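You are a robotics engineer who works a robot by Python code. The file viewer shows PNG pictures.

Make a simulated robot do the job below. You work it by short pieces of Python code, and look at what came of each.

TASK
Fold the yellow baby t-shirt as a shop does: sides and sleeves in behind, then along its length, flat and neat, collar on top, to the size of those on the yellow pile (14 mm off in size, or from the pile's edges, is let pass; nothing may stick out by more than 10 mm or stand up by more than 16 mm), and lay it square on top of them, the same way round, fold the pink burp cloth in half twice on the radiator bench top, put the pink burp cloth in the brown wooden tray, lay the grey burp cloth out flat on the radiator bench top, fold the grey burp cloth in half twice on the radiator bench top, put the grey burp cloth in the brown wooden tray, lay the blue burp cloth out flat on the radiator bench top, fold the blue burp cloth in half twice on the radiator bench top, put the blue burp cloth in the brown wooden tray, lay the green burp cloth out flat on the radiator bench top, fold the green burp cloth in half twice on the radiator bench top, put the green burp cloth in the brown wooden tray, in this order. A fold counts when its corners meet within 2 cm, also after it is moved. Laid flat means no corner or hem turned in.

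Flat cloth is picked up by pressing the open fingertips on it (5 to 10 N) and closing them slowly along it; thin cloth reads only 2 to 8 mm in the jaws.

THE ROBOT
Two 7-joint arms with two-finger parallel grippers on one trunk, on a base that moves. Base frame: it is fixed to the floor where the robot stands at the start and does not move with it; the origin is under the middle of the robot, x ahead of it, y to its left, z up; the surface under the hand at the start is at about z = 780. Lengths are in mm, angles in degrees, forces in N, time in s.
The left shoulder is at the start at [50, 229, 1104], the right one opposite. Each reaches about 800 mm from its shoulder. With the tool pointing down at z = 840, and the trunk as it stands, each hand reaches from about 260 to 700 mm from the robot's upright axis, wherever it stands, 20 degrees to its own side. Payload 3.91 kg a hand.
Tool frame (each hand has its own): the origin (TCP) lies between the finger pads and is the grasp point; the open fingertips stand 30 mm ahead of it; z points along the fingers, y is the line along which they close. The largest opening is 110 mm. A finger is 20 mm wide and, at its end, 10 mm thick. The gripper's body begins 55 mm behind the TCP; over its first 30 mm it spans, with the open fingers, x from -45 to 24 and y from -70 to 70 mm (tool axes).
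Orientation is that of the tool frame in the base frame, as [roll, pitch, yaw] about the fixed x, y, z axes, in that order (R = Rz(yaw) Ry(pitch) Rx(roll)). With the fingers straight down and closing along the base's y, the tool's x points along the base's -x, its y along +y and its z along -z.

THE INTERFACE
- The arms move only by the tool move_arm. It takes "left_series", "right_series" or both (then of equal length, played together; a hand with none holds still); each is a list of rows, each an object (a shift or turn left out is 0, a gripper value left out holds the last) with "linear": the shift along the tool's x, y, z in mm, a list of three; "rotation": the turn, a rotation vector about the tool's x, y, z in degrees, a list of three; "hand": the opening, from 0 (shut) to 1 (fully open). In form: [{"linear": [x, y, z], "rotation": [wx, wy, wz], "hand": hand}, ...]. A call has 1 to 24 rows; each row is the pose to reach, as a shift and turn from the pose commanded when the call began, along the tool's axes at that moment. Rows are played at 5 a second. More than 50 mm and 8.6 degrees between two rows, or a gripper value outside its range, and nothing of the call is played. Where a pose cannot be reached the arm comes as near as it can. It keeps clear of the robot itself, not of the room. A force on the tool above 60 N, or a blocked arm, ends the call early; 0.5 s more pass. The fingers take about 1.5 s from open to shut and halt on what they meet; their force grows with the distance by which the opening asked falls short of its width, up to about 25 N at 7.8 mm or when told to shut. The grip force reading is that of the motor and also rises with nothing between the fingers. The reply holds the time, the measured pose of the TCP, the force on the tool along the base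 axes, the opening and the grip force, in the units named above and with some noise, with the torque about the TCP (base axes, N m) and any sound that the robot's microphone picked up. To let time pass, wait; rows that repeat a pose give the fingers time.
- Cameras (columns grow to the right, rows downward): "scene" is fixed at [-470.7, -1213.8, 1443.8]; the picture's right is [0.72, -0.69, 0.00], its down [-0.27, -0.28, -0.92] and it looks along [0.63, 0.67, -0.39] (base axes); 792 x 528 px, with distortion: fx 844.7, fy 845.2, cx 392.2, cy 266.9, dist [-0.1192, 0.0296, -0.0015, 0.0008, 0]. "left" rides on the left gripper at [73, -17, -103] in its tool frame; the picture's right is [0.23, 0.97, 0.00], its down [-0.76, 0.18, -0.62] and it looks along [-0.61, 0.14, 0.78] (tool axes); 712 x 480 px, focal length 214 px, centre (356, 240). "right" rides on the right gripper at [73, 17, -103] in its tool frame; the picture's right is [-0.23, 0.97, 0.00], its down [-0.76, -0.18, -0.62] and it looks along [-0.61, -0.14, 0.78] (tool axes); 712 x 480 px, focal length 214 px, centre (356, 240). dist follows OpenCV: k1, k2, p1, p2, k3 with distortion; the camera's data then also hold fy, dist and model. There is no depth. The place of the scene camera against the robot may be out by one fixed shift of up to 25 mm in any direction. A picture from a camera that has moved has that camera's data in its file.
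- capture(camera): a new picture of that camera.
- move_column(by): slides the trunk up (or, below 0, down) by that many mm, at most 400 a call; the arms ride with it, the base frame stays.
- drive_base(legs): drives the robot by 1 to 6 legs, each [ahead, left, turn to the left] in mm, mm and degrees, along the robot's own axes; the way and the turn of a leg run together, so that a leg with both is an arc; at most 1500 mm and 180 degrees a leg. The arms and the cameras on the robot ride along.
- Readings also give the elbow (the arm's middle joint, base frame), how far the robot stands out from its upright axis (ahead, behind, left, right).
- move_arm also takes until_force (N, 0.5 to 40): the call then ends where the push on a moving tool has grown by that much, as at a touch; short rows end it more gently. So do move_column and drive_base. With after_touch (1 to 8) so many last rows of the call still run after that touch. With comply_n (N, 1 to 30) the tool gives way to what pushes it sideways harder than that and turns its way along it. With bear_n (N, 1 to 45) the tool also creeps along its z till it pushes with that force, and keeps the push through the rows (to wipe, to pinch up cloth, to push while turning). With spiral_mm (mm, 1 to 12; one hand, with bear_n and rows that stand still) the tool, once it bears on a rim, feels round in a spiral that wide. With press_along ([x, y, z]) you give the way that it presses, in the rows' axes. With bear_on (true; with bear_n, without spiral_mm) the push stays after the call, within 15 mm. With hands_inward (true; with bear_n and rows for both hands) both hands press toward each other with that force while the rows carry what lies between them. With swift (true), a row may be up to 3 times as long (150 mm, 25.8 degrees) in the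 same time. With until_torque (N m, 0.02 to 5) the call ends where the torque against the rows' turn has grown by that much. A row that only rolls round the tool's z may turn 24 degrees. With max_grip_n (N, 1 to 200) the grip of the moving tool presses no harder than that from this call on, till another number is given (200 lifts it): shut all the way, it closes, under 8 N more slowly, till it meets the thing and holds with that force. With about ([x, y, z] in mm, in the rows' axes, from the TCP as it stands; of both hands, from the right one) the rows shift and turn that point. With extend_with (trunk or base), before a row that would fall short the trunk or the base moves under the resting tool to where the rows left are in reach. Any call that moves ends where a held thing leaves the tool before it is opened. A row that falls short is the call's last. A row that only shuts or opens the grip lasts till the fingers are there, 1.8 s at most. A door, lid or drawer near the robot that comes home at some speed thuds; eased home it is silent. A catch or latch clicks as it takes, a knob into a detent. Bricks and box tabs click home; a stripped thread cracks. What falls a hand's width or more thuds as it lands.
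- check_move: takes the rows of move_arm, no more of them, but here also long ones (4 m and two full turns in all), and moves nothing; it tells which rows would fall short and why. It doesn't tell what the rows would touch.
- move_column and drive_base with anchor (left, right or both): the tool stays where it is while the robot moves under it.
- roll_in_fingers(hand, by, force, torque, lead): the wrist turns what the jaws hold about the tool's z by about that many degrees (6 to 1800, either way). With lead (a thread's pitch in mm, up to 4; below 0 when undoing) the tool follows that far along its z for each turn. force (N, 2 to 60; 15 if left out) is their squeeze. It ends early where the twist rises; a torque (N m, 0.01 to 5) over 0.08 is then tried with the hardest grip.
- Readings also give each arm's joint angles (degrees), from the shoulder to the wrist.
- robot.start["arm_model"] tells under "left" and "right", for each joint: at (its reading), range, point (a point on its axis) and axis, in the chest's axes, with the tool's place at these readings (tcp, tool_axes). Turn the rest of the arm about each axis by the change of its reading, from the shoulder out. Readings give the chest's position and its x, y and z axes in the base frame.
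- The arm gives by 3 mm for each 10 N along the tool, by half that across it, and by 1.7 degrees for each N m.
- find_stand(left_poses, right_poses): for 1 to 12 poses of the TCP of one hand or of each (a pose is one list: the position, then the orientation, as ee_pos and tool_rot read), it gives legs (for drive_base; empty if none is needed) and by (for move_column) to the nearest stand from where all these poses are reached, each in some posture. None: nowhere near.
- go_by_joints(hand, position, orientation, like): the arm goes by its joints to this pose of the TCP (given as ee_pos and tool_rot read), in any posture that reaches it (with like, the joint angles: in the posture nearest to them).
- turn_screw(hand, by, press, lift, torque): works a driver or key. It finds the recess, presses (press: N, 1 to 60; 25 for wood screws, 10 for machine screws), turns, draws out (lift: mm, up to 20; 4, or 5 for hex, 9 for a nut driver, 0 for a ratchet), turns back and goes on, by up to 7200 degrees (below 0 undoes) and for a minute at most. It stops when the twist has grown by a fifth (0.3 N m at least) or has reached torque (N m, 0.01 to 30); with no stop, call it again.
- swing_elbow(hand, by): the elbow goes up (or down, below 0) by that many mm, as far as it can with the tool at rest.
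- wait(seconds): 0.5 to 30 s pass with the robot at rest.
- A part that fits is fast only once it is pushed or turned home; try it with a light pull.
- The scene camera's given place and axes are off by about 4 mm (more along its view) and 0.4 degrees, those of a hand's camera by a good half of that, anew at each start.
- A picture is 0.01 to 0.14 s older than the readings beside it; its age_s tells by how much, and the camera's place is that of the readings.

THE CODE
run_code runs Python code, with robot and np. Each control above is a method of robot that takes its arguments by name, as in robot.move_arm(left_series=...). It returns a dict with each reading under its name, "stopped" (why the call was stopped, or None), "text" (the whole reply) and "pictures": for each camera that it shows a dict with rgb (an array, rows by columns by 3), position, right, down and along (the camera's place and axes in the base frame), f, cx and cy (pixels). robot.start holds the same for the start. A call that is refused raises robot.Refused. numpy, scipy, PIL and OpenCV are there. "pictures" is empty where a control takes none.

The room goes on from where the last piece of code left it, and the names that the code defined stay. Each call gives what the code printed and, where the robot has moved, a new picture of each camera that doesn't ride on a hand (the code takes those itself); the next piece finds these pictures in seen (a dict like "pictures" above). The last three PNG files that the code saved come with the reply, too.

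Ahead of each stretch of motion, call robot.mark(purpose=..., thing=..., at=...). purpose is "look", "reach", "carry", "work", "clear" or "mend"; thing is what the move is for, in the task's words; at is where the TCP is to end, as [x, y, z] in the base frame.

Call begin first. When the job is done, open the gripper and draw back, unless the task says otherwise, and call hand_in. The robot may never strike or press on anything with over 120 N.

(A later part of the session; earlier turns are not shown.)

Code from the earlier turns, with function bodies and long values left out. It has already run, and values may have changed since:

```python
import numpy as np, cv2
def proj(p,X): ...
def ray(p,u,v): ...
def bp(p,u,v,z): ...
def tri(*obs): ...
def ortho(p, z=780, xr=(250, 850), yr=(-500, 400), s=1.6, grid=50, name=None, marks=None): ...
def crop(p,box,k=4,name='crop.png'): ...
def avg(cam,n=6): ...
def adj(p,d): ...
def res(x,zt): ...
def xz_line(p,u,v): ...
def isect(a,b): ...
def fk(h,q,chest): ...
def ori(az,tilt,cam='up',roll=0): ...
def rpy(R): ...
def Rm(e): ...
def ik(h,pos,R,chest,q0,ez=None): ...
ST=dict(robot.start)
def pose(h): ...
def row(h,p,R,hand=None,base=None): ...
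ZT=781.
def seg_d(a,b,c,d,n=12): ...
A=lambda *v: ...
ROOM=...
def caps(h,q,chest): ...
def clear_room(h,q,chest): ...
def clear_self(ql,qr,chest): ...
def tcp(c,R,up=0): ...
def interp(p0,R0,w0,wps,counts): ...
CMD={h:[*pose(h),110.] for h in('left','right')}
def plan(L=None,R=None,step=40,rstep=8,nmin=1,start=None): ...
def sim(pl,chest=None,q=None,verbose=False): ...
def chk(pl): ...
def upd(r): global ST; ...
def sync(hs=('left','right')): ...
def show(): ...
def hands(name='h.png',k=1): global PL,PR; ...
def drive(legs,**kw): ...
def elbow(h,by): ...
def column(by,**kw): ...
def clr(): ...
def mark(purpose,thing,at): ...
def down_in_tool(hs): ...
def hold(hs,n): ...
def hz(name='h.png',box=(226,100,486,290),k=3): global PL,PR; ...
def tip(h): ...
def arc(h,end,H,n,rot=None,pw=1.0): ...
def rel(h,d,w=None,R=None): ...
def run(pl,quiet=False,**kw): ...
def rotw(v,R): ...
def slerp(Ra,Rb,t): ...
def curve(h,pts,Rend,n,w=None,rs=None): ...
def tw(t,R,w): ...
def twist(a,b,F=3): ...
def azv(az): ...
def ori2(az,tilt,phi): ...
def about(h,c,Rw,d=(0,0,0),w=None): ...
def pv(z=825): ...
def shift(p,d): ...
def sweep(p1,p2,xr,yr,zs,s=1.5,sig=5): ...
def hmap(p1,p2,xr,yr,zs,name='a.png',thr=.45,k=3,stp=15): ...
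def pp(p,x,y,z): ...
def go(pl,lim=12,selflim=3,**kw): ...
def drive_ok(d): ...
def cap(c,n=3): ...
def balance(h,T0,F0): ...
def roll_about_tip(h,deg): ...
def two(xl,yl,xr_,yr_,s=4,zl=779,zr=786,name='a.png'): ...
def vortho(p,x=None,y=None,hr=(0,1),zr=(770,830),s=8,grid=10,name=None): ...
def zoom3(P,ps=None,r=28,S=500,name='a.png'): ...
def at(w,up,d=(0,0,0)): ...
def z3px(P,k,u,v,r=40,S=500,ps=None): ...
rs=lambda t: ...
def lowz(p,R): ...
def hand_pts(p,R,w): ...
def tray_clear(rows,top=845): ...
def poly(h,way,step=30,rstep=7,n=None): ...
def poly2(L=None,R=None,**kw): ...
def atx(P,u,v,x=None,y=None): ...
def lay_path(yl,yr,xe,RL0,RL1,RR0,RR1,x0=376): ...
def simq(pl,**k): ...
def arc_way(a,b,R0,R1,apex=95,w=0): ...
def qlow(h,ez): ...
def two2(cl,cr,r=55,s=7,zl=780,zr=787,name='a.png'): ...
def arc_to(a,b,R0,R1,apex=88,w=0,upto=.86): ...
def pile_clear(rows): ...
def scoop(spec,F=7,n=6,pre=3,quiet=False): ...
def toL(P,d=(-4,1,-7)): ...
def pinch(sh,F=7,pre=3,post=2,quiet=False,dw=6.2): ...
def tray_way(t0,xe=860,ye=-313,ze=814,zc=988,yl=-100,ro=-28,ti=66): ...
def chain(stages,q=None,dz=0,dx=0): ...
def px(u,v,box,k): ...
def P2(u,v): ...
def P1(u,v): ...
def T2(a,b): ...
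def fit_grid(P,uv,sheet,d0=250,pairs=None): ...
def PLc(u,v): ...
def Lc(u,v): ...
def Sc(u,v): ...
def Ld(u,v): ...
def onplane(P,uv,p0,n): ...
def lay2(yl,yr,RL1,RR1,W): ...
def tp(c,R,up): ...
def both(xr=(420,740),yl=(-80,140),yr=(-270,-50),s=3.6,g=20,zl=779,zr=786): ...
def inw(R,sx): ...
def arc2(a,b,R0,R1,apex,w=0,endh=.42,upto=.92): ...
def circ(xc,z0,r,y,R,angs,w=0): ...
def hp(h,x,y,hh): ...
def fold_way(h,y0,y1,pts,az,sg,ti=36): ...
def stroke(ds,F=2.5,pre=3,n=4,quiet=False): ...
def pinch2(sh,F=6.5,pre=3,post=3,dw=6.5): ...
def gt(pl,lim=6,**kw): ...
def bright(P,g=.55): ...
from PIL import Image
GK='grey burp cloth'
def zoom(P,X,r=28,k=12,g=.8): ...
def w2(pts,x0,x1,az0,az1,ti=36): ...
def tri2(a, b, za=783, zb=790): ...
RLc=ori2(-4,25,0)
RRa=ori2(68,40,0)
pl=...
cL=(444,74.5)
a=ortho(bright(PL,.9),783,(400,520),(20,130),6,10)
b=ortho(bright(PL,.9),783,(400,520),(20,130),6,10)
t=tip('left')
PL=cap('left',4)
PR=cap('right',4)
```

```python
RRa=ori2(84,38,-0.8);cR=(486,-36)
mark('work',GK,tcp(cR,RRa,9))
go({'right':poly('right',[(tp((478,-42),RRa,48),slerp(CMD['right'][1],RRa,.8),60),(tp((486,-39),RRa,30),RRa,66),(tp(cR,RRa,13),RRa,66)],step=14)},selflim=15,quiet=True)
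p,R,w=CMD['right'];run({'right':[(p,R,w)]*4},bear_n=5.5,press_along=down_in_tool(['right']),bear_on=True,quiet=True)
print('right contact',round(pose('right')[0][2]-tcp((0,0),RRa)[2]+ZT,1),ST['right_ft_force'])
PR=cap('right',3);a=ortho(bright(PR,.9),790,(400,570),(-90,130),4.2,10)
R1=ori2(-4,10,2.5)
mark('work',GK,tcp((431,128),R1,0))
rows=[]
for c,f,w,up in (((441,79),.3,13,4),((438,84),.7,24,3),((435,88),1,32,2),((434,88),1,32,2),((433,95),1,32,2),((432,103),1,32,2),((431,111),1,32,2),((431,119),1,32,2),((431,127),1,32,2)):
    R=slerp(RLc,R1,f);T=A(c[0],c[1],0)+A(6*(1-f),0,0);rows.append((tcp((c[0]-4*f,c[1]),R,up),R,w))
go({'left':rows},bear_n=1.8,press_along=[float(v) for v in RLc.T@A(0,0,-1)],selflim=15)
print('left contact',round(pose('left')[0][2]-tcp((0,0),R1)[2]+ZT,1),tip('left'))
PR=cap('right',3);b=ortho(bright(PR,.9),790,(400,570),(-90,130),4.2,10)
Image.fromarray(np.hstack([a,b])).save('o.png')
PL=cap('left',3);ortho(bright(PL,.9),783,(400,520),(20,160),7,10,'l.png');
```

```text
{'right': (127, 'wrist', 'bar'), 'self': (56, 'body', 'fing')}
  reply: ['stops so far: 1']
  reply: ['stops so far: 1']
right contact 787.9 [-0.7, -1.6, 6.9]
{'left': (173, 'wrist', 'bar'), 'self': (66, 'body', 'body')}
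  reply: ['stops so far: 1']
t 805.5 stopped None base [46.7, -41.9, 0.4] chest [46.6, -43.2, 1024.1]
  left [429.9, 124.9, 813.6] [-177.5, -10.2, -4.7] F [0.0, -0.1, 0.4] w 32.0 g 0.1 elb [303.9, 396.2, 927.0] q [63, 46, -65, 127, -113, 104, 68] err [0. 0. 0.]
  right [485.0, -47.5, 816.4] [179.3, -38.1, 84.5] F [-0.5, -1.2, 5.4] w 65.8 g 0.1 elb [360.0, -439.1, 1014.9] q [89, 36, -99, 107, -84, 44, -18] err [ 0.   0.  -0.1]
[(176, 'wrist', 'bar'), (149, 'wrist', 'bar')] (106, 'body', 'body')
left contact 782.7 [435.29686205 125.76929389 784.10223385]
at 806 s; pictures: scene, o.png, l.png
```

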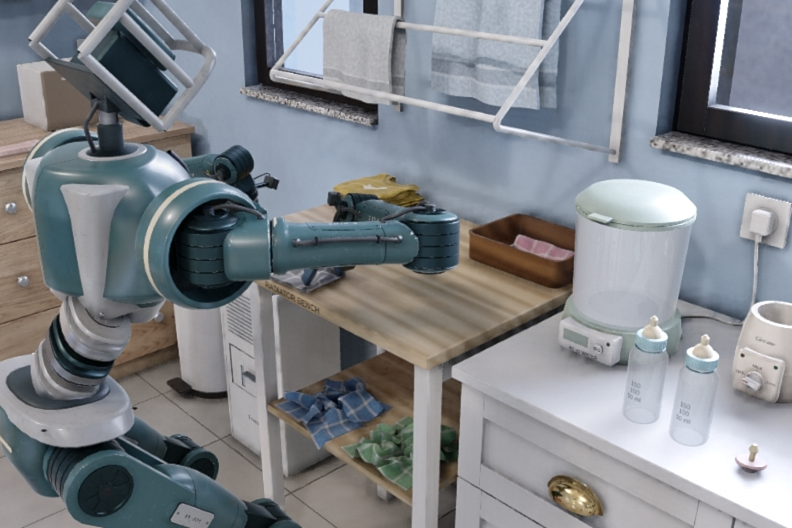

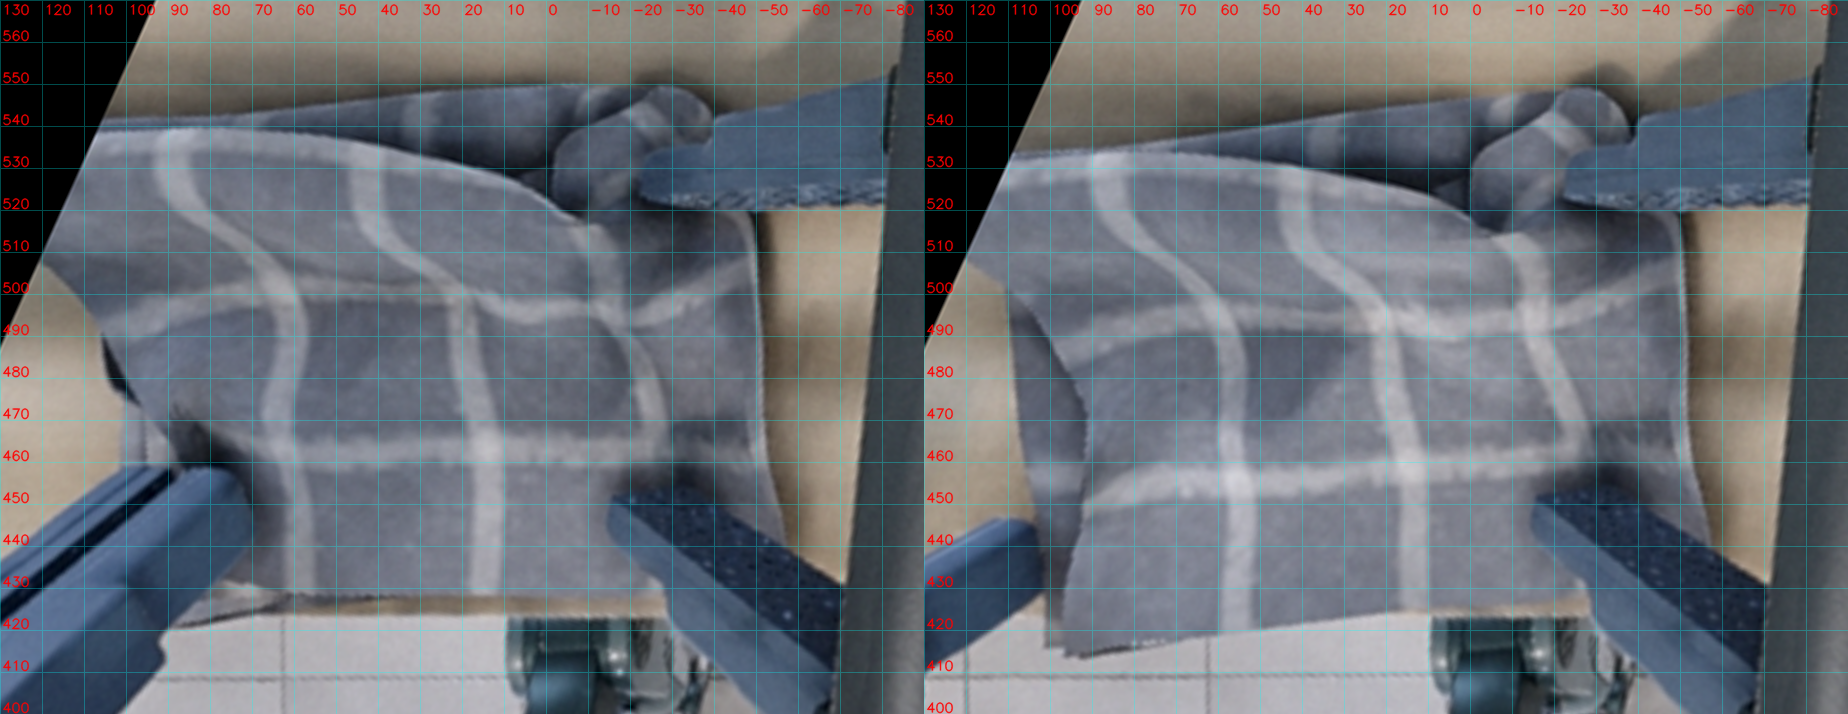

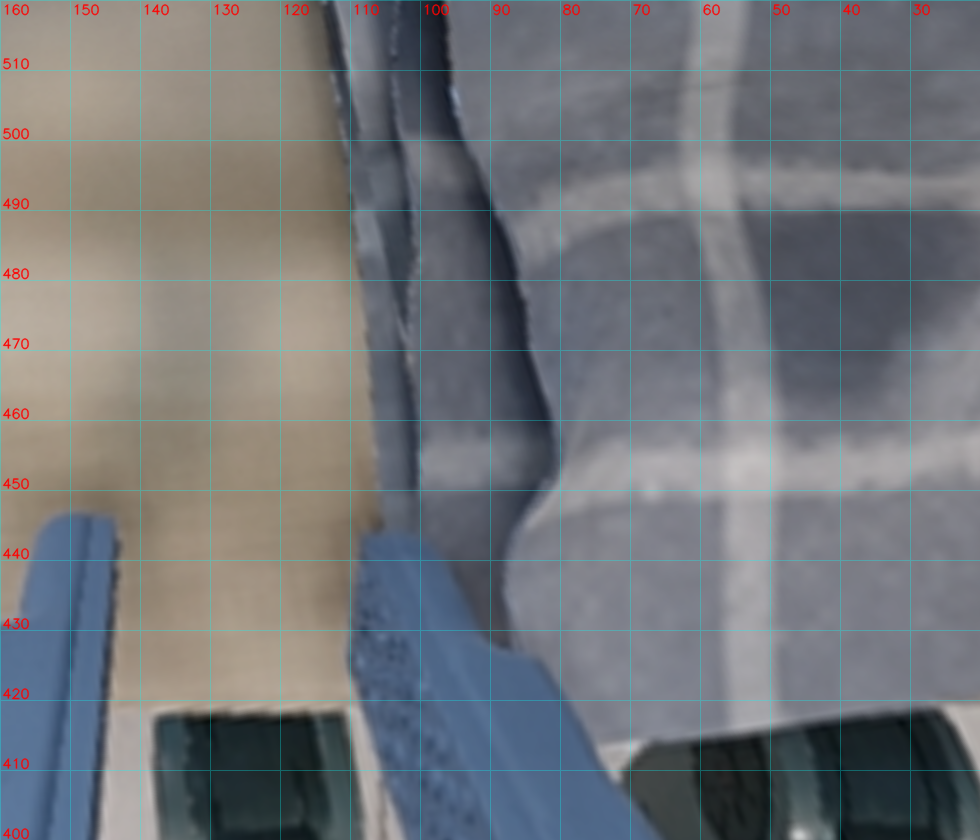

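```python
tl,tr=tip('left'),tip('right')
RLv=ori2(-20,30,0);RRv=ori2(70,38,0)
mark('clear',GK,A(440,118,835)-30*RLv[:,2])
pl=poly2(L=[(tl+A(0,5,16),CMD['left'][1],34),(A(440,112,835),RLv,56)],R=[(tr+A(0,-2,18),CMD['right'][1],66),(A(478,-40,850),RRv,66)],step=18)
go(pl,selflim=15)
PL=cap('left',8);PR=cap('right',8);PS=cap('scene',4)
both((390,570),(0,130),(-90,130),4.5,10,783,790);print(PL['position'],PR['position'])
Image.fromarray(zoom(PS,(480,20,790),60,8)).save('s.png')
print(ST['text'] if 'text' in ST else {k:v for k,v in ST.items() if 'stands' in k})
print([(j['range']) for j in robot.start['arm_model']['left']['joints']] if 'joints' in robot.start['arm_model']['left'] else robot.start['arm_model']['left'].keys())
```

```text
{'left': (168, 'wrist', 'bar'), 'right': (131, 'wrist', 'bar'), 'self': (112, 'body', 'body')}
  reply: ['stops so far: 1']
t 807.0 stopped None base [46.7, -41.9, 0.4] chest [47.2, -42.9, 1023.5]
  left [426.2, 117.2, 861.7] [179.9, -30.0, -20.1] F [-0.2, 0.0, 0.0] w 56.0 g 0.0 elb [270.0, 433.7, 953.1] q [65, 56, -63, 141, -120, 89, 58] err [0.3 0.1 0.7]
  right [471.2, -57.2, 871.2] [179.8, -37.9, 69.9] F [-0.6, -0.8, -0.7] w 65.8 g 0.0 elb [348.0, -454.1, 1052.4] q [97, 40, -99, 118, -94, 46, 11] err [-0.5  0.2 -2.4]
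[(173, 'cam', 'bar'), (137, 'wrist', 'bar')] (116, 'body', 'body')
[441.26725 129.71775 987.59625] [487.48616 -69.01512 997.01976]
time: 807.0
left_ee_pos: [426.2, 117.2, 861.7]
left_tool_rot: [179.9, -30.0, -20.1]
left_ft_force: [-0.2, 0.0, 0.0]
left_wrist_torque: [-0.01, -0.02, 0.0]
left_width: 56.0
left_grasp_force: 0.0
left_joint angles: [65.2, 56.1, -62.8, 140.6, -119.7, 88.6, 57.5]
left_elbow: [270.0, 433.7, 953.1]
right_ee_pos: [471.2, -57.2, 871.2]
right_tool_rot: [179.8, -37.9, 69.9]
right_ft_force: [-0.6, -0.8, -0.7]
right_wrist_torque: [0.15, -0.08, -0.03]
right_width: 65.8
right_grasp_force: 0.0
right_joint angles: [97.3, 39.7, -98.7, 118.0, -94.0, 46.4, 11.2]
right_elbow: [348.0, -454.1, 1052.4]
left joints allow a turn about the tool's z of: [240.0, -130.0]
right joints allow a turn about the tool's z of: [160.0, -180.0]
trunk travel left (down, up): [-243.0, 260.0]
robot x, y, heading: [46.7, -41.9, 0.4]
stands out: [470.0, 300.0, 540.0, 470.0]
chest position: [47.2, -42.9, 1023.5]
chest axes: [[1.0, 0.003, -0.0002], [-0.003, 1.0, 0.0001], [0.0002, -0.0001, 1.0]]
stops so far: 1
dict_keys(['at', 'range', 'point', 'axis', 'slides', 'tcp', 'tool_axes'])
at 807 s; pictures: scene, o.png, s.png
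```

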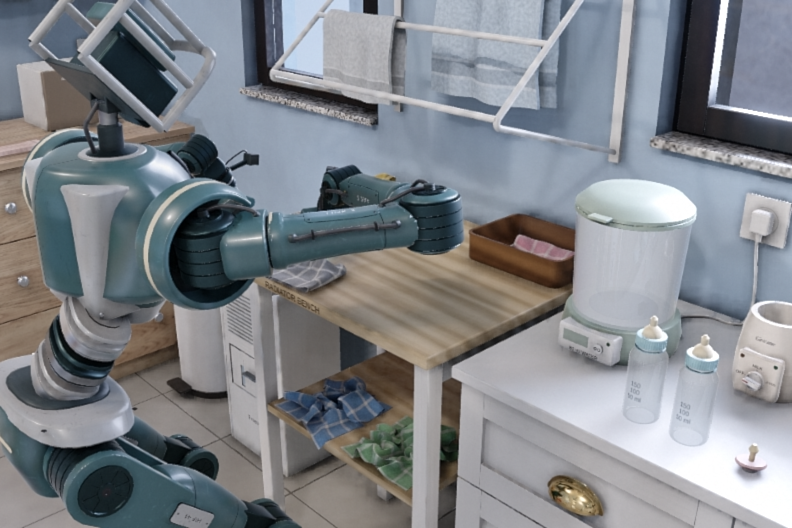

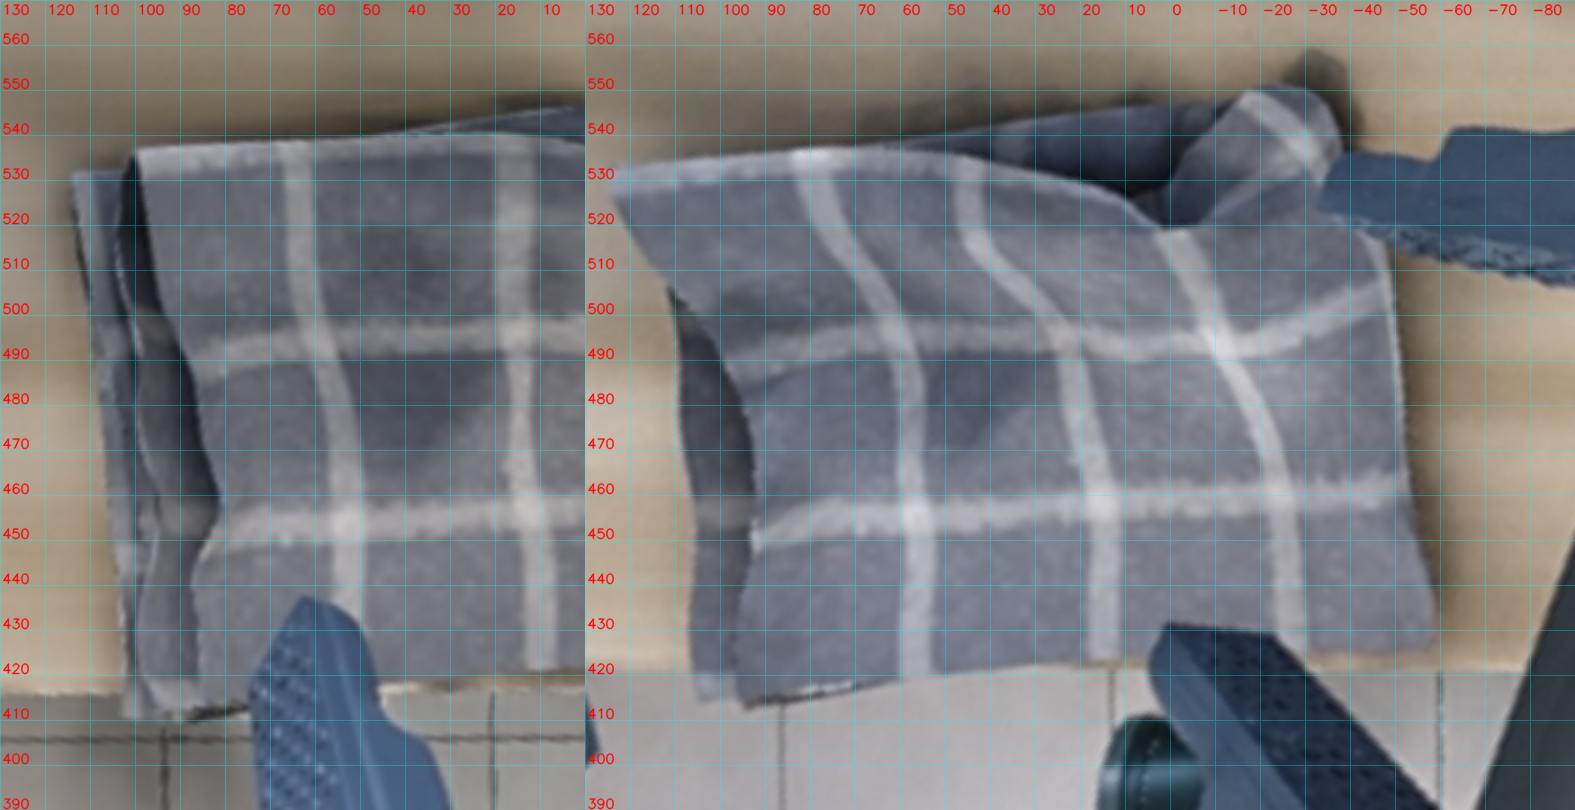

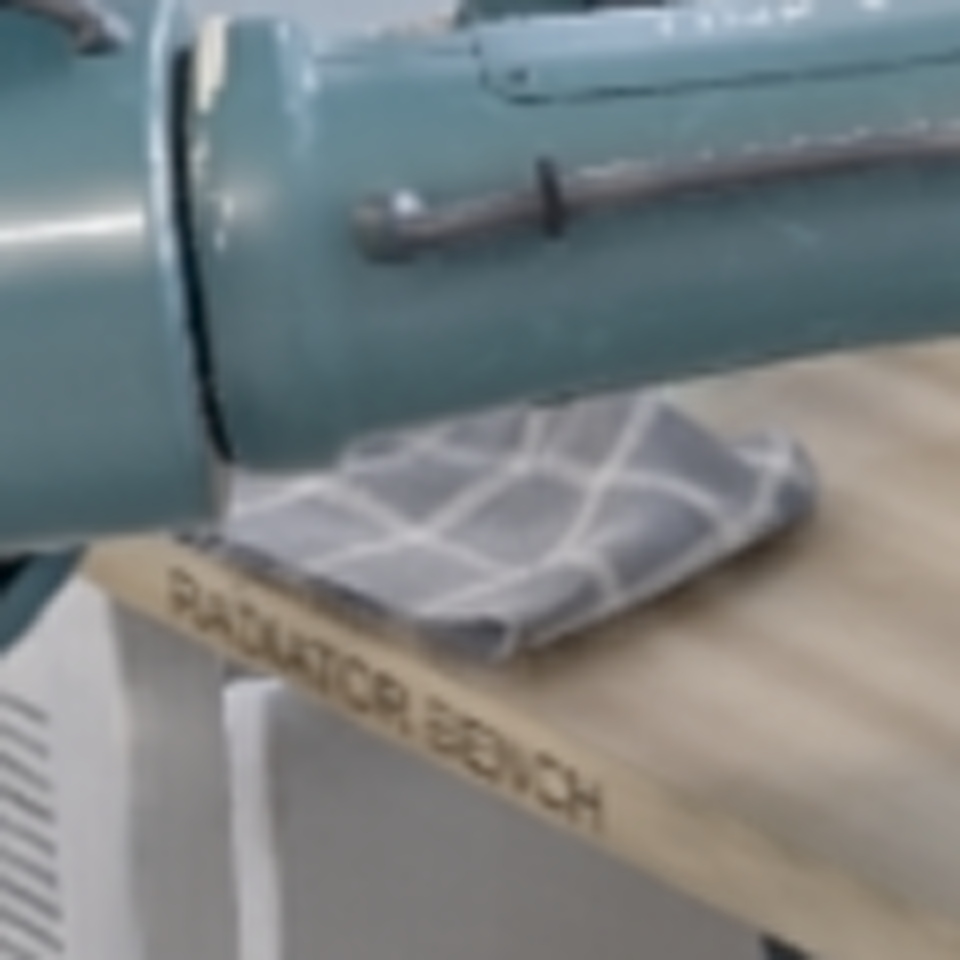

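```python
RRa=ori2(72,22,0);cR=(536,-18);RLc=ori2(-2,20,0.5);cL=(424,79.5)
mark('mend',GK,tcp(cL,RLc,3))
pl=poly2(L=[(tp((427,86),RLc,32),RLc,30),(tp(cL,RLc,20),RLc,25)],R=[(tp((525,-22),RRa,52),slerp(RRv,RRa,.7),14),(tp((535,-19),RRa,38),RRa,0)],step=16)
go(pl,selflim=15)
mark('work',GK,tcp(cR,RRa,9))
go({'right':poly('right',[(tp(cR,RRa,17),RRa,0)],step=8)},selflim=15,quiet=True)
p,R,w=CMD['right'];run({'right':[(p,R,w)]*5},bear_n=7,press_along=down_in_tool(['right']),bear_on=True,quiet=True)
print('right contact',round(pose('right')[0][2]-tcp((0,0),RRa)[2]+ZT,1),ST['right_ft_force'])
PL=cap('left',5);PR=cap('right',4)
a=ortho(bright(PL,.9),788,(390,490),(40,130),8,10);b=ortho(bright(PR,.9),790,(400,580),(-80,120),800/180,10)
Image.fromarray(np.hstack([a,b[:800]])).save('o.png');print(PL['position'])
```

```text
{'left': (173, 'cam', 'bar'), 'right': (76, 'wrist', 'bar'), 'self': (50, 'body', 'body')}
  reply: ['stops so far: 1']
t 808.8 stopped None base [46.7, -41.9, 0.4] chest [47.0, -42.9, 1023.5]
  left [421.6, 79.2, 832.0] [-179.4, -19.9, -2.2] F [-0.2, -0.3, 0.2] w 25.0 g 0.1 elb [331.9, 372.0, 944.1] q [70, 40, -72, 133, -119, 102, 82] err [ 0.4 -0.1  0.1]
  right [533.8, -22.6, 846.3] [179.9, -21.9, 71.9] F [-0.1, -0.4, -0.9] w 0.0 g 18.4 elb [393.0, -364.1, 1059.1] q [98, 21, -100, 92, -83, 61, -2] err [0. 0. 0.]
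[(191, 'cam', 'bar'), (79, 'wrist', 'bar')] (49, 'body', 'body')
{'right': (84, 'wrist', 'bar'), 'self': (48, 'body', 'body')}
  reply: ['stops so far: 1']
  reply: ['stops so far: 1']
right contact 787.0 [-0.9, -0.4, 3.9]
[453.66375  93.9275  954.80875]
at 811 s; pictures: scene, o.png
```

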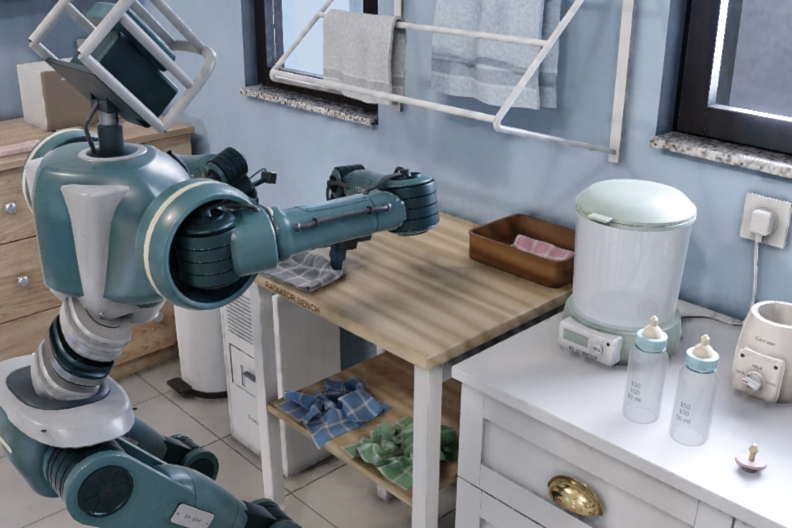

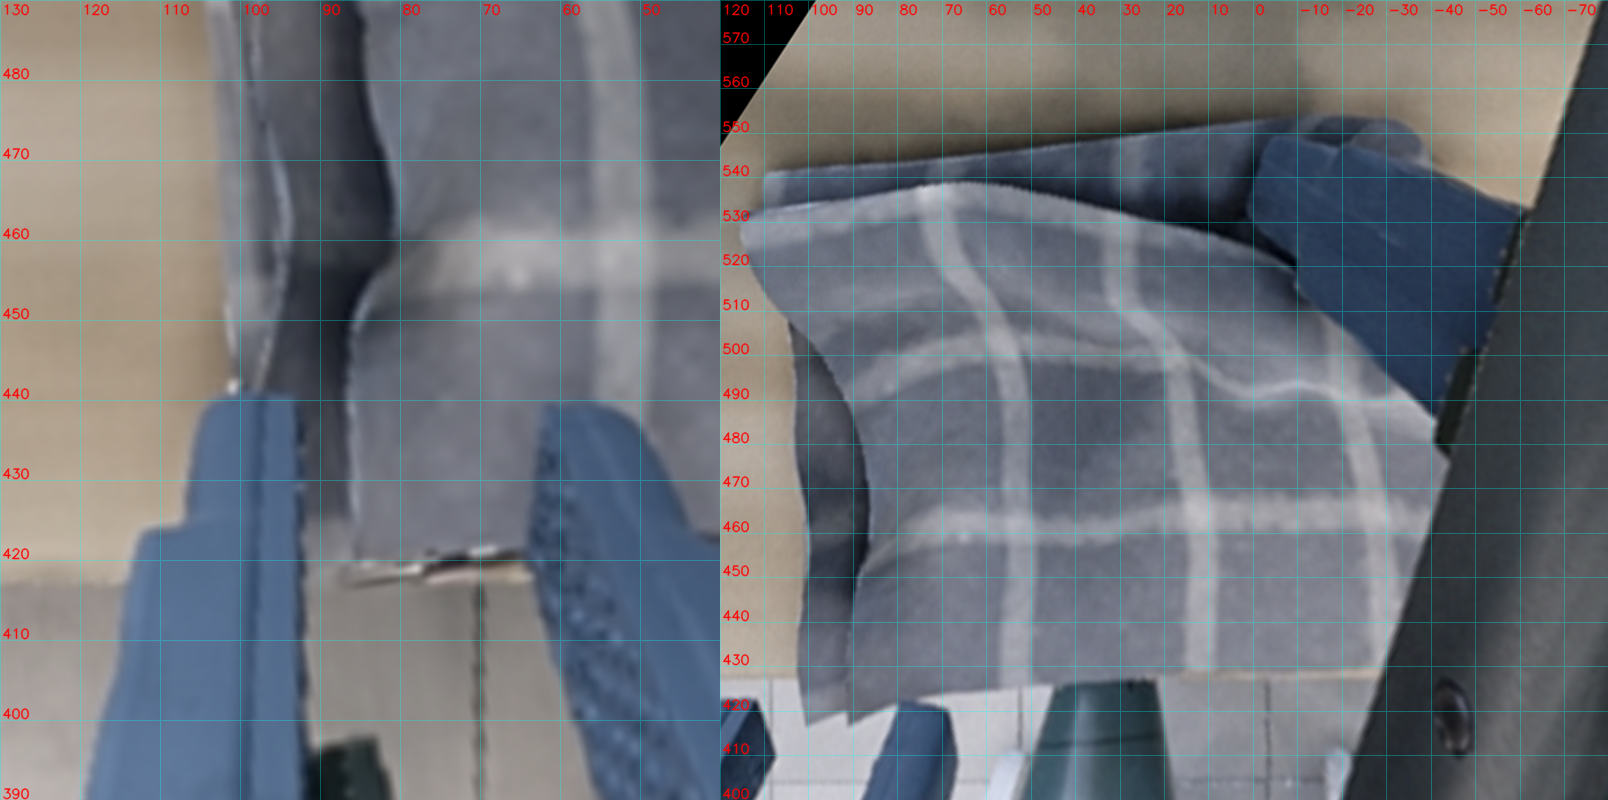

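```python
cL=(429,78.5)
mark('mend',GK,tcp(cL,RLc,3))
go({'left':poly('left',[(tp(cL,RLc,11),RLc,25),(tp(cL,RLc,4),RLc,25)],step=9)},selflim=15,quiet=True)
pinch2({'left':A(0,-7,0)},F=2.5,pre=3,post=3)
PL=cap('left',4);PR=cap('right',4)
a=ortho(bright(PL,.9),785,(390,490),(40,130),8,10)
Image.fromarray(np.hstack([a,zoom(PR,tip('left')+A(0,0,7),50,8)])).save('o.png');print(tip('left'))
```

```text
{'left': (195, 'cam', 'bar'), 'self': (45, 'body', 'body')}
  reply: ['stops so far: 1']
  reply: ['stops so far: 1']
left contact z 782.2 w 
t 813.9 stopped None base [46.7, -41.9, 0.4] chest [46.5, -43.0, 1023.5]
  left [425.9, 71.8, 813.1] [-179.4, -20.2, -2.1] F [-0.2, 0.6, 3.1] w 3.5 g 5.3 elb [333.1, 366.0, 933.9] q [68, 39, -75, 131, -123, 100, 82] err [0. 0. 0.]
  right [534.6, -21.0, 817.6] [179.9, -22.1, 71.9] F [-1.7, -0.1, 6.8] w 0.0 g 18.2 elb [394.8, -360.9, 1042.8] q [94, 20, -101, 92, -85, 58, -2] err [ 0.1 -0.2 -0.2]
[436.26293298  71.73437315 784.94675306]
at 814 s; pictures: scene, o.png
```

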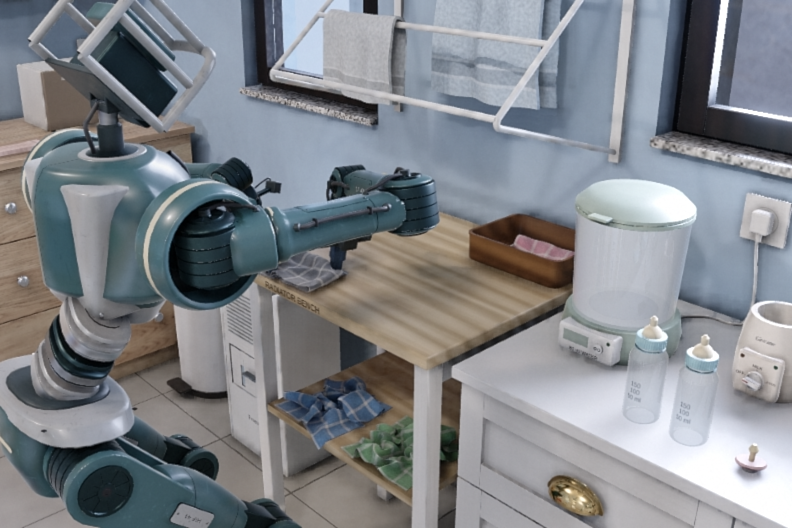

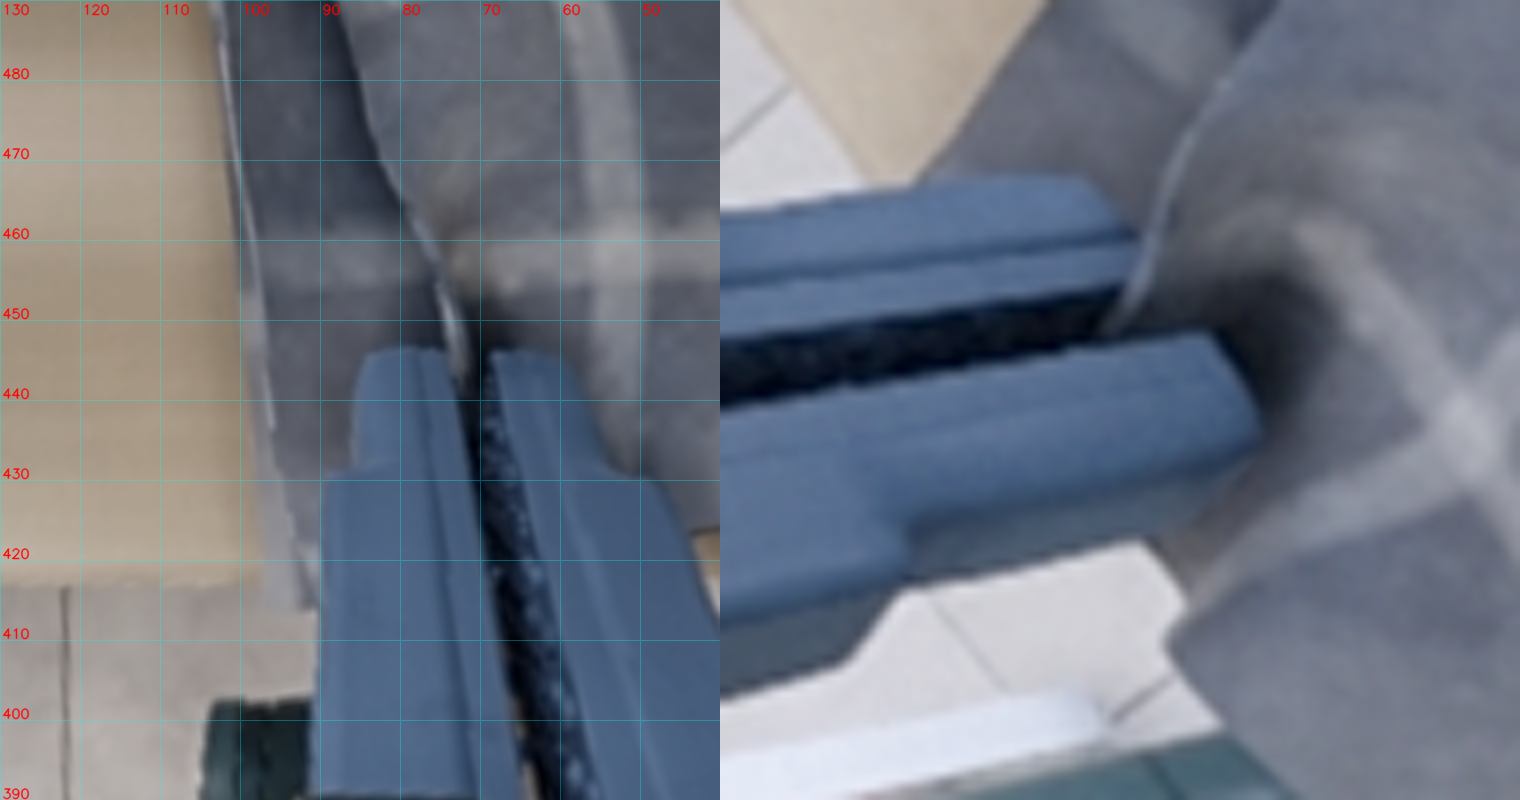

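```python
t=tip('left')
mark('mend',GK,t+A(-1,8,3)-30*RLc[:,2])
go({'left':poly('left',[(t+A(0,2,6),RLc,0),(t+A(-1,8,4),RLc,0)],step=5)},selflim=15,quiet=True)
R1=ori2(-2,8,3)
mark('work',GK,tcp((424,118),R1,0))
rows=[]
for y,f,w,up in ((84,.3,13,4),(89,.7,24,3),(90,1,26,2),(90,1,26,2),(92,1,26,2),(97,1,26,2),(102,1,26,2),(107,1,26,2),(112,1,26,2),(117,1,26,2)):
    R=slerp(RLc,R1,f);rows.append((tcp((428-6*f,y),R,up),R,w))
go({'left':rows},bear_n=2.5,press_along=[float(v) for v in RLc.T@A(0,0,-1)],selflim=15)
print('left contact',round(pose('left')[0][2]-tcp((0,0),R1)[2]+ZT,1),tip('left'))
tl,tr=tip('left'),tip('right')
mark('clear',GK,A(440,118,835)-30*RLv[:,2])
pl=poly2(L=[(tl+A(0,5,16),CMD['left'][1],30),(A(436,104,835),RLv,60)],R=[(tr+A(0,-1,18),CMD['right'][1],0),(A(500,-30,845),ori2(66,32,0),0)],step=18)
go(pl,selflim=15)
PL=cap('left',8);PR=cap('right',8)
both((390,570),(0,130),(-90,130),4.5,10,783,790);print(PL['position'],PR['position'])
```

```text
{'left': (200, 'cam', 'bar'), 'self': (41, 'body', 'body')}
  reply: ['stops so far: 1']
{'left': (174, 'wrist', 'bar'), 'self': (40, 'body', 'body')}
  reply: ['stops so far: 1']
t 817.6 stopped None base [46.7, -41.9, 0.4] chest [46.5, -43.0, 1023.5]
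  left [424.5, 115.3, 812.5] [-177.2, -7.8, -2.2] F [0.2, -1.4, 1.6] w 26.5 g 1.3 elb [316.1, 389.8, 942.9] q [68, 44, -71, 126, -109, 102, 74] err [0. 0. 0.]
  right [534.6, -21.0, 817.6] [179.9, -22.1, 71.9] F [-1.6, 0.3, 6.7] w 0.0 g 17.9 elb [394.8, -360.9, 1042.8] q [94, 20, -101, 92, -85, 58, -2] err [ 0.1 -0.2 -0.2]
[(174, 'wrist', 'bar'), (105, 'wrist', 'bar')] (59, 'body', 'body')
left contact 781.9 [428.61986604 116.60830479 782.81304929]
{'left': (166, 'wrist', 'bar'), 'right': (86, 'wrist', 'bar'), 'self': (64, 'body', 'body')}
  reply: ['stops so far: 1']
t 819.7 stopped None base [46.7, -41.9, 0.4] chest [47.0, -43.2, 1022.9]
  left [422.1, 108.9, 861.3] [-179.7, -29.8, -20.3] F [-0.3, -0.3, 0.0] w 60.5 g 0.1 elb [280.2, 430.8, 970.1] q [72, 55, -70, 141, -119, 87, 61] err [ 0.2 -0.2  0.3]
  right [493.5, -45.4, 866.5] [-179.9, -32.1, 66.3] F [-0.4, -0.3, -0.6] w 0.0 g 17.4 elb [365.9, -423.7, 1059.1] q [98, 33, -99, 111, -92, 52, 13] err [0. 0. 0.]
[(176, 'cam', 'bar'), (115, 'wrist', 'bar')] (96, 'body', 'body')
[437.36825 120.71725 987.4025 ] [514.68144 -46.6876  992.36064]
at 820 s; pictures: scene, o.png
```

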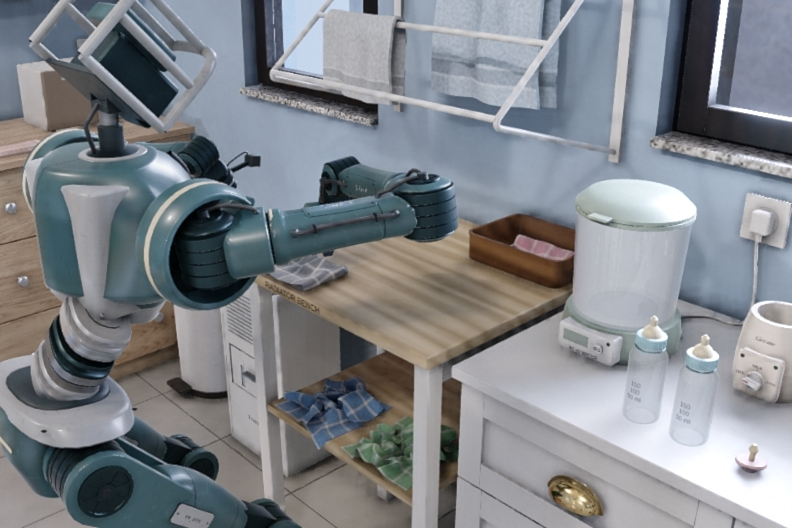

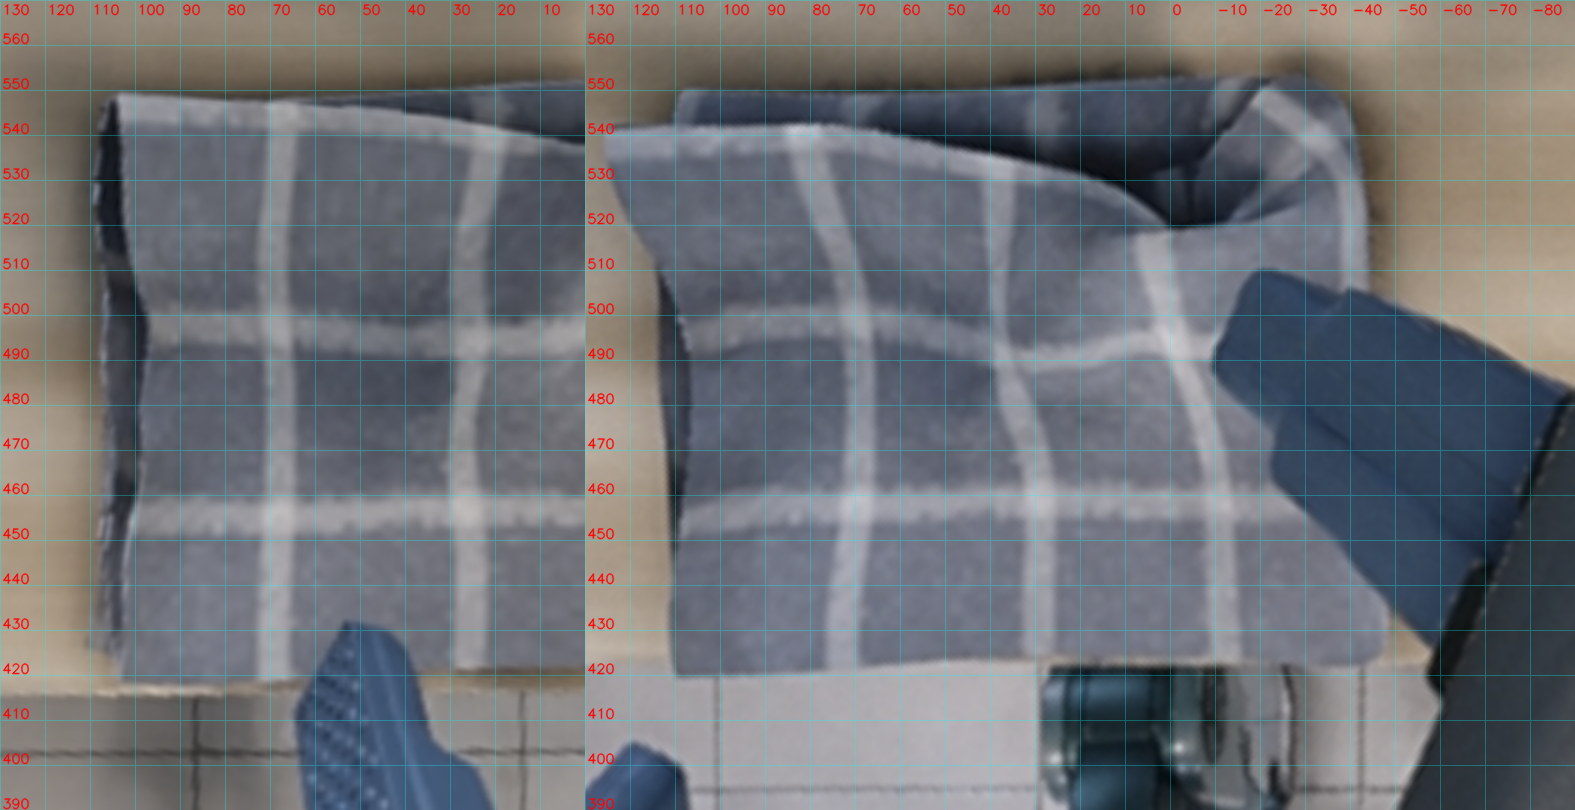

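```python
print(robot.start['arm_model']['left']['range'],robot.start['arm_model']['right']['range'])
print(ROOM)
def oc(h,az,tilt): return ori(az,tilt,'up',-90 if h=='left' else 90)
def chainb(stages,q=None):
    # stages: dict(L=,R=) or dict(base=(dx,dy,dz),anchor=bool)
    save={h:list(CMD[h]) for h in CMD};ch=np.array(ST['chest position'],float)
    q={h:np.array(ST[h+'_joint angles'],float) for h in CMD} if q is None else dict(q)
    try:
        for st in stages:
            if 'base' in st:
                d=A(*st['base']);worst={}
                for f in np.linspace(0,1,9)[1:]:
                    for h in CMD:
                        if st.get('anchor'): q[h]=ik(h,CMD[h][0],CMD[h][1],ch+d*f,q[h])[0]
                        c=clear_room(h,q[h],ch+d*f);worst[h]=min(worst.get(h,c),c)
                ch=ch+d
                if not st.get('anchor'):
                    for h in CMD: CMD[h][0]=CMD[h][0]+d
                print('base',ch.round(),worst,{h:tip(h).round().tolist() for h in CMD});continue
            pl=poly2(**st,step=30);w,q=simq(pl,q=q,chest=ch)
            print({k:(v[:3] if isinstance(v,tuple) else float(v)) for k,v in w.items()},{h:q[h].round().astype(int).tolist() for h in pl},'tray',[tray_clear(pl[h])[0] for h in pl])
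            for h in pl:CMD[h]=list(pl[h][-1])
    finally:
        for h in save:CMD[h]=save[h]
    return q
for bx in (0,-50):
  print('--- base shift',bx)
  chainb([dict(base=(bx,0,0)),
   dict(L=[(A(430,100,830),oc('left',-10,45),60)],R=[(A(430,-30,835),oc('right',10,45),60)]),
   dict(L=[(A(410,92,783),oc('left',-10,45),0)],R=[(A(412,-32,790),oc('right',10,45),0)])])
```

```text
[[-66.0, 170.0], [-23.0, 147.0], [-147.0, 147.0], [2.0, 144.0], [-164.0, 164.0], [-115.0, 115.0], [-172.0, 172.0]] [[-66.0, 170.0], [-23.0, 147.0], [-147.0, 147.0], [2.0, 144.0], [-164.0, 164.0], [-115.0, 115.0], [-172.0, 172.0]]
{'bar': (array([ 586., -368., 1139.]), array([ 586.,  250., 1139.]), 9), 'lstrut': (array([ 586.,  250., 1130.]), array([ 955.,  246., 1025.]), 9), 'rstrut': (array([ 586., -367., 1130.]), array([ 955., -367., 1025.]), 9), 'bar2': (array([ 665., -368., 1265.]), array([ 665.,  250., 1265.]), 9), 'lup': (array([ 586.,  250., 1139.]), array([ 700.,  250., 1320.]), 9), 'rup': (array([ 586., -368., 1139.]), array([ 700., -368., 1320.]), 9), 'steril': (array([ 715., -535.,  800.]), array([ 715., -535.,  960.]), 95), 'towel': (array([ 835., -315., 1135.]), array([ 835.,    0., 1135.]), 30), 'towel2': (array([ 740.,   25., 1117.]), array([ 740.,  225., 1117.]), 32)}
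--- base shift 0
base [  47.  -43. 1023.] {'left': (176, 'cam', 'bar'), 'right': (115, 'wrist', 'bar')} {'left': [436.0, 104.0, 835.0], 'right': [500.0, -31.0, 841.0]}
{'left': (179, 'cam', 'bar'), 'lefterr': 31.8, 'right': (125, 'wrist', 'bar'), 'righterr': 0.0, 'self': (39, 'body', 'body')} {'left': [25, 26, -34, 144, -164, 110, 129], 'right': [61, 13, -77, 133, -157, 115, 172]} tray [np.float64(389.9), np.float64(252.3)]
{'left': (230, 'body', 'bar'), 'lefterr': 34.3, 'right': (243, 'body', 'bar'), 'righterr': 7.9, 'self': (36, 'body', 'body')} {'left': [44, 46, -71, 144, -164, 93, 162], 'right': [55, 14, -82, 133, -164, 112, 172]} tray [np.float64(399.7), np.float64(345.8)]
--- base shift -50
base [  -3.  -43. 1023.] {'left': (180, 'cam', 'bar'), 'right': (119, 'wrist', 'bar')} {'left': [386.0, 104.0, 835.0], 'right': [450.0, -31.0, 841.0]}
{'left': (214, 'cam', 'bar'), 'lefterr': 0.0, 'right': (157, 'cam', 'bar'), 'righterr': 0.0, 'self': (44, 'body', 'body')} {'left': [51, 49, -58, 141, -149, 92, 155], 'right': [68, 17, -78, 125, -152, 104, 171]} tray [np.float64(393.5), np.float64(297.3)]
{'left': (247, 'body', 'bar'), 'lefterr': 0.0, 'right': (243, 'body', 'bar'), 'righterr': 0.0, 'self': (44, 'body', 'body')} {'left': [44, 49, -65, 142, -160, 89, 158], 'right': [60, 18, -82, 127, -161, 103, 172]} tray [np.float64(399.7), np.float64(345.8)]
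at 820 s; pictures: none, as the robot has not moved
```

```python
def LR(x,yl,z,tl,azl=-12,azr=8,w=0,d=126):
    return dict(L=[(A(x,yl,z),oc('left',azl,tl),w)],R=[(A(x+3,yl-d,z+7),oc('right',azr,tl),w)])
for bx,by in ((-130,-150),(-130,-190)):
  print('--- base shift',bx,by)
  chainb([dict(base=(bx,0,0)),
   LR(440,92,830,45,w=60),LR(410,92,783,45),LR(440,92,900,55),LR(470,60,950,70),
   dict(base=(118-47-bx,by+43,0)),
   LR(830,-190,950,72,-16,4),LR(915,-190,935,66,-18,2),LR(925,-190,890,56,-18,2),LR(890,-190,845,42,-20,0),LR(853,-190,805,27,-24,0)])
```

```text
--- base shift -130 -150
base [ -83.  -43. 1023.] {'left': (188, 'cam', 'bar'), 'right': (127, 'wrist', 'bar')} {'left': [306.0, 104.0, 835.0], 'right': [370.0, -31.0, 841.0]}
{'left': (231, 'body', 'bar'), 'lefterr': 0.0, 'right': (209, 'cam', 'bar'), 'righterr': 0.0, 'self': (40, 'body', 'body')} {'left': [55, 43, -57, 122, -145, 82, 143], 'right': [72, 18, -77, 108, -148, 91, 164]} tray [np.float64(380.7), np.float64(325.5)]
{'left': (241, 'body', 'bar'), 'lefterr': 0.0, 'right': (234, 'body', 'bar'), 'righterr': 0.0, 'self': (47, 'body', 'body')} {'left': [47, 45, -60, 127, -153, 79, 147], 'right': [67, 19, -82, 113, -155, 91, 169]} tray [np.float64(389.5), np.float64(334.6)]
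{'left': (206, 'body', 'bar'), 'lefterr': 0.0, 'right': (199, 'body', 'bar'), 'righterr': 0.0, 'self': (48, 'body', 'body')} {'left': [58, 44, -53, 128, -148, 83, 145], 'right': [77, 18, -75, 114, -152, 94, 165]} tray [np.float64(406.6), np.float64(352.6)]
{'left': (184, 'body', 'bar'), 'lefterr': 0.0, 'right': (179, 'body', 'bar'), 'righterr': 0.0, 'self': (56, 'body', 'body')} {'left': [59, 39, -55, 126, -163, 78, 148], 'right': [79, 26, -77, 118, -164, 87, 166]} tray [np.float64(379.3), np.float64(334.0)]
base [ 118. -150. 1023.] {'left': (62, 'body', 'bar'), 'right': (55, 'body', 'bar')} {'left': [671.0, -47.0, 950.0], 'right': [674.0, -173.0, 957.0]}
{'left': (60, 'wrist', 'bar'), 'lefterr': 0.0, 'right': (18, 'cam', 'steril'), 'righterr': 0.0, 'self': (61, 'body', 'body')} {'left': [76, 10, -70, 75, -164, 54, 148], 'right': [79, 37, -74, 90, -158, 54, 154]} tray [np.float64(79.3), np.float64(88.3)]
{'left': (46, 'body', 'towel'), 'lefterr': 0.0, 'right': (15, 'wrist', 'rstrut'), 'righterr': 0.0, 'self': (59, 'body', 'body')} {'left': [83, -4, -68, 36, -142, 36, 123], 'right': [84, 22, -76, 58, -146, 45, 140]} tray [np.float64(60.6), np.float64(68.9)]
{'left': (62, 'body', 'towel'), 'lefterr': 9.3, 'right': (16, 'wrist', 'rstrut'), 'righterr': 0.0, 'self': (56, 'body', 'body')} {'left': [87, -17, -61, 8, -128, 35, 99], 'right': [84, 15, -75, 44, -133, 46, 126]} tray [np.float64(34.5), np.float64(46.0)]
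{'left': (68, 'fore', 'bar'), 'lefterr': 11.0, 'right': (20, 'wrist', 'rstrut'), 'righterr': 0.0, 'self': (48, 'body', 'body')} {'left': [87, -17, -67, 8, -118, 47, 95], 'right': [83, 14, -74, 44, -126, 58, 123]} tray [np.float64(16.3), np.float64(23.3)]
{'left': (72, 'fore', 'bar'), 'lefterr': 22.1, 'right': (25, 'wrist', 'rstrut'), 'righterr': 0.0, 'self': (43, 'body', 'body')} {'left': [86, -18, -70, 8, -112, 60, 91], 'right': [83, 11, -73, 37, -118, 70, 116]} tray [np.float64(10.1), np.float64(22.0)]
--- base shift -130 -190
base [ -83.  -43. 1023.] {'left': (188, 'cam', 'bar'), 'right': (127, 'wrist', 'bar')} {'left': [306.0, 104.0, 835.0], 'right': [370.0, -31.0, 841.0]}
{'left': (231, 'body', 'bar'), 'lefterr': 0.0, 'right': (209, 'cam', 'bar'), 'righterr': 0.0, 'self': (40, 'body', 'body')} {'left': [55, 43, -57, 122, -145, 82, 143], 'right': [72, 18, -77, 108, -148, 91, 164]} tray [np.float64(380.7), np.float64(325.5)]
{'left': (241, 'body', 'bar'), 'lefterr': 0.0, 'right': (234, 'body', 'bar'), 'righterr': 0.0, 'self': (47, 'body', 'body')} {'left': [47, 45, -60, 127, -153, 79, 147], 'right': [67, 19, -82, 113, -155, 91, 169]} tray [np.float64(389.5), np.float64(334.6)]
{'left': (206, 'body', 'bar'), 'lefterr': 0.0, 'right': (199, 'body', 'bar'), 'righterr': 0.0, 'self': (48, 'body', 'body')} {'left': [58, 44, -53, 128, -148, 83, 145], 'right': [77, 18, -75, 114, -152, 94, 165]} tray [np.float64(406.6), np.float64(352.6)]
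{'left': (184, 'body', 'bar'), 'lefterr': 0.0, 'right': (179, 'body', 'bar'), 'righterr': 0.0, 'self': (56, 'body', 'body')} {'left': [59, 39, -55, 126, -163, 78, 148], 'right': [79, 26, -77, 118, -164, 87, 166]} tray [np.float64(379.3), np.float64(334.0)]
base [ 118. -190. 1023.] {'left': (62, 'body', 'bar'), 'right': (55, 'body', 'bar')} {'left': [671.0, -87.0, 950.0], 'right': [674.0, -213.0, 957.0]}
{'left': (60, 'wrist', 'bar'), 'lefterr': 0.0, 'right': (18, 'cam', 'steril'), 'righterr': 0.0, 'self': (61, 'body', 'body')} {'left': [72, 15, -63, 80, -163, 54, 142], 'right': [80, 31, -75, 89, -161, 58, 156]} tray [np.float64(79.3), np.float64(88.3)]
{'left': (46, 'body', 'towel'), 'lefterr': 0.0, 'right': (15, 'wrist', 'rstrut'), 'righterr': 0.0, 'self': (59, 'body', 'body')} {'left': [80, 3, -63, 44, -144, 39, 120], 'right': [84, 17, -75, 56, -149, 47, 142]} tray [np.float64(60.6), np.float64(68.9)]
{'left': (62, 'body', 'towel'), 'lefterr': 0.0, 'right': (16, 'wrist', 'rstrut'), 'righterr': 0.0, 'self': (53, 'body', 'body')} {'left': [84, -9, -58, 18, -131, 39, 100], 'right': [84, 10, -74, 41, -137, 47, 129]} tray [np.float64(34.5), np.float64(46.0)]
{'left': (69, 'wrist', 'towel'), 'lefterr': 0.0, 'right': (20, 'wrist', 'rstrut'), 'righterr': 0.0, 'self': (44, 'body', 'body')} {'left': [85, -12, -56, 13, -127, 51, 93], 'right': [83, 9, -73, 40, -129, 59, 125]} tray [np.float64(16.3), np.float64(23.3)]
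{'left': (71, 'fore', 'bar'), 'lefterr': 10.5, 'right': (25, 'wrist', 'rstrut'), 'righterr': 0.0, 'self': (38, 'body', 'body')} {'left': [86, -14, -58, 8, -122, 62, 86], 'right': [83, 5, -71, 32, -121, 70, 117]} tray [np.float64(10.1), np.float64(22.0)]
at 820 s; pictures: none, as the robot has not moved
```

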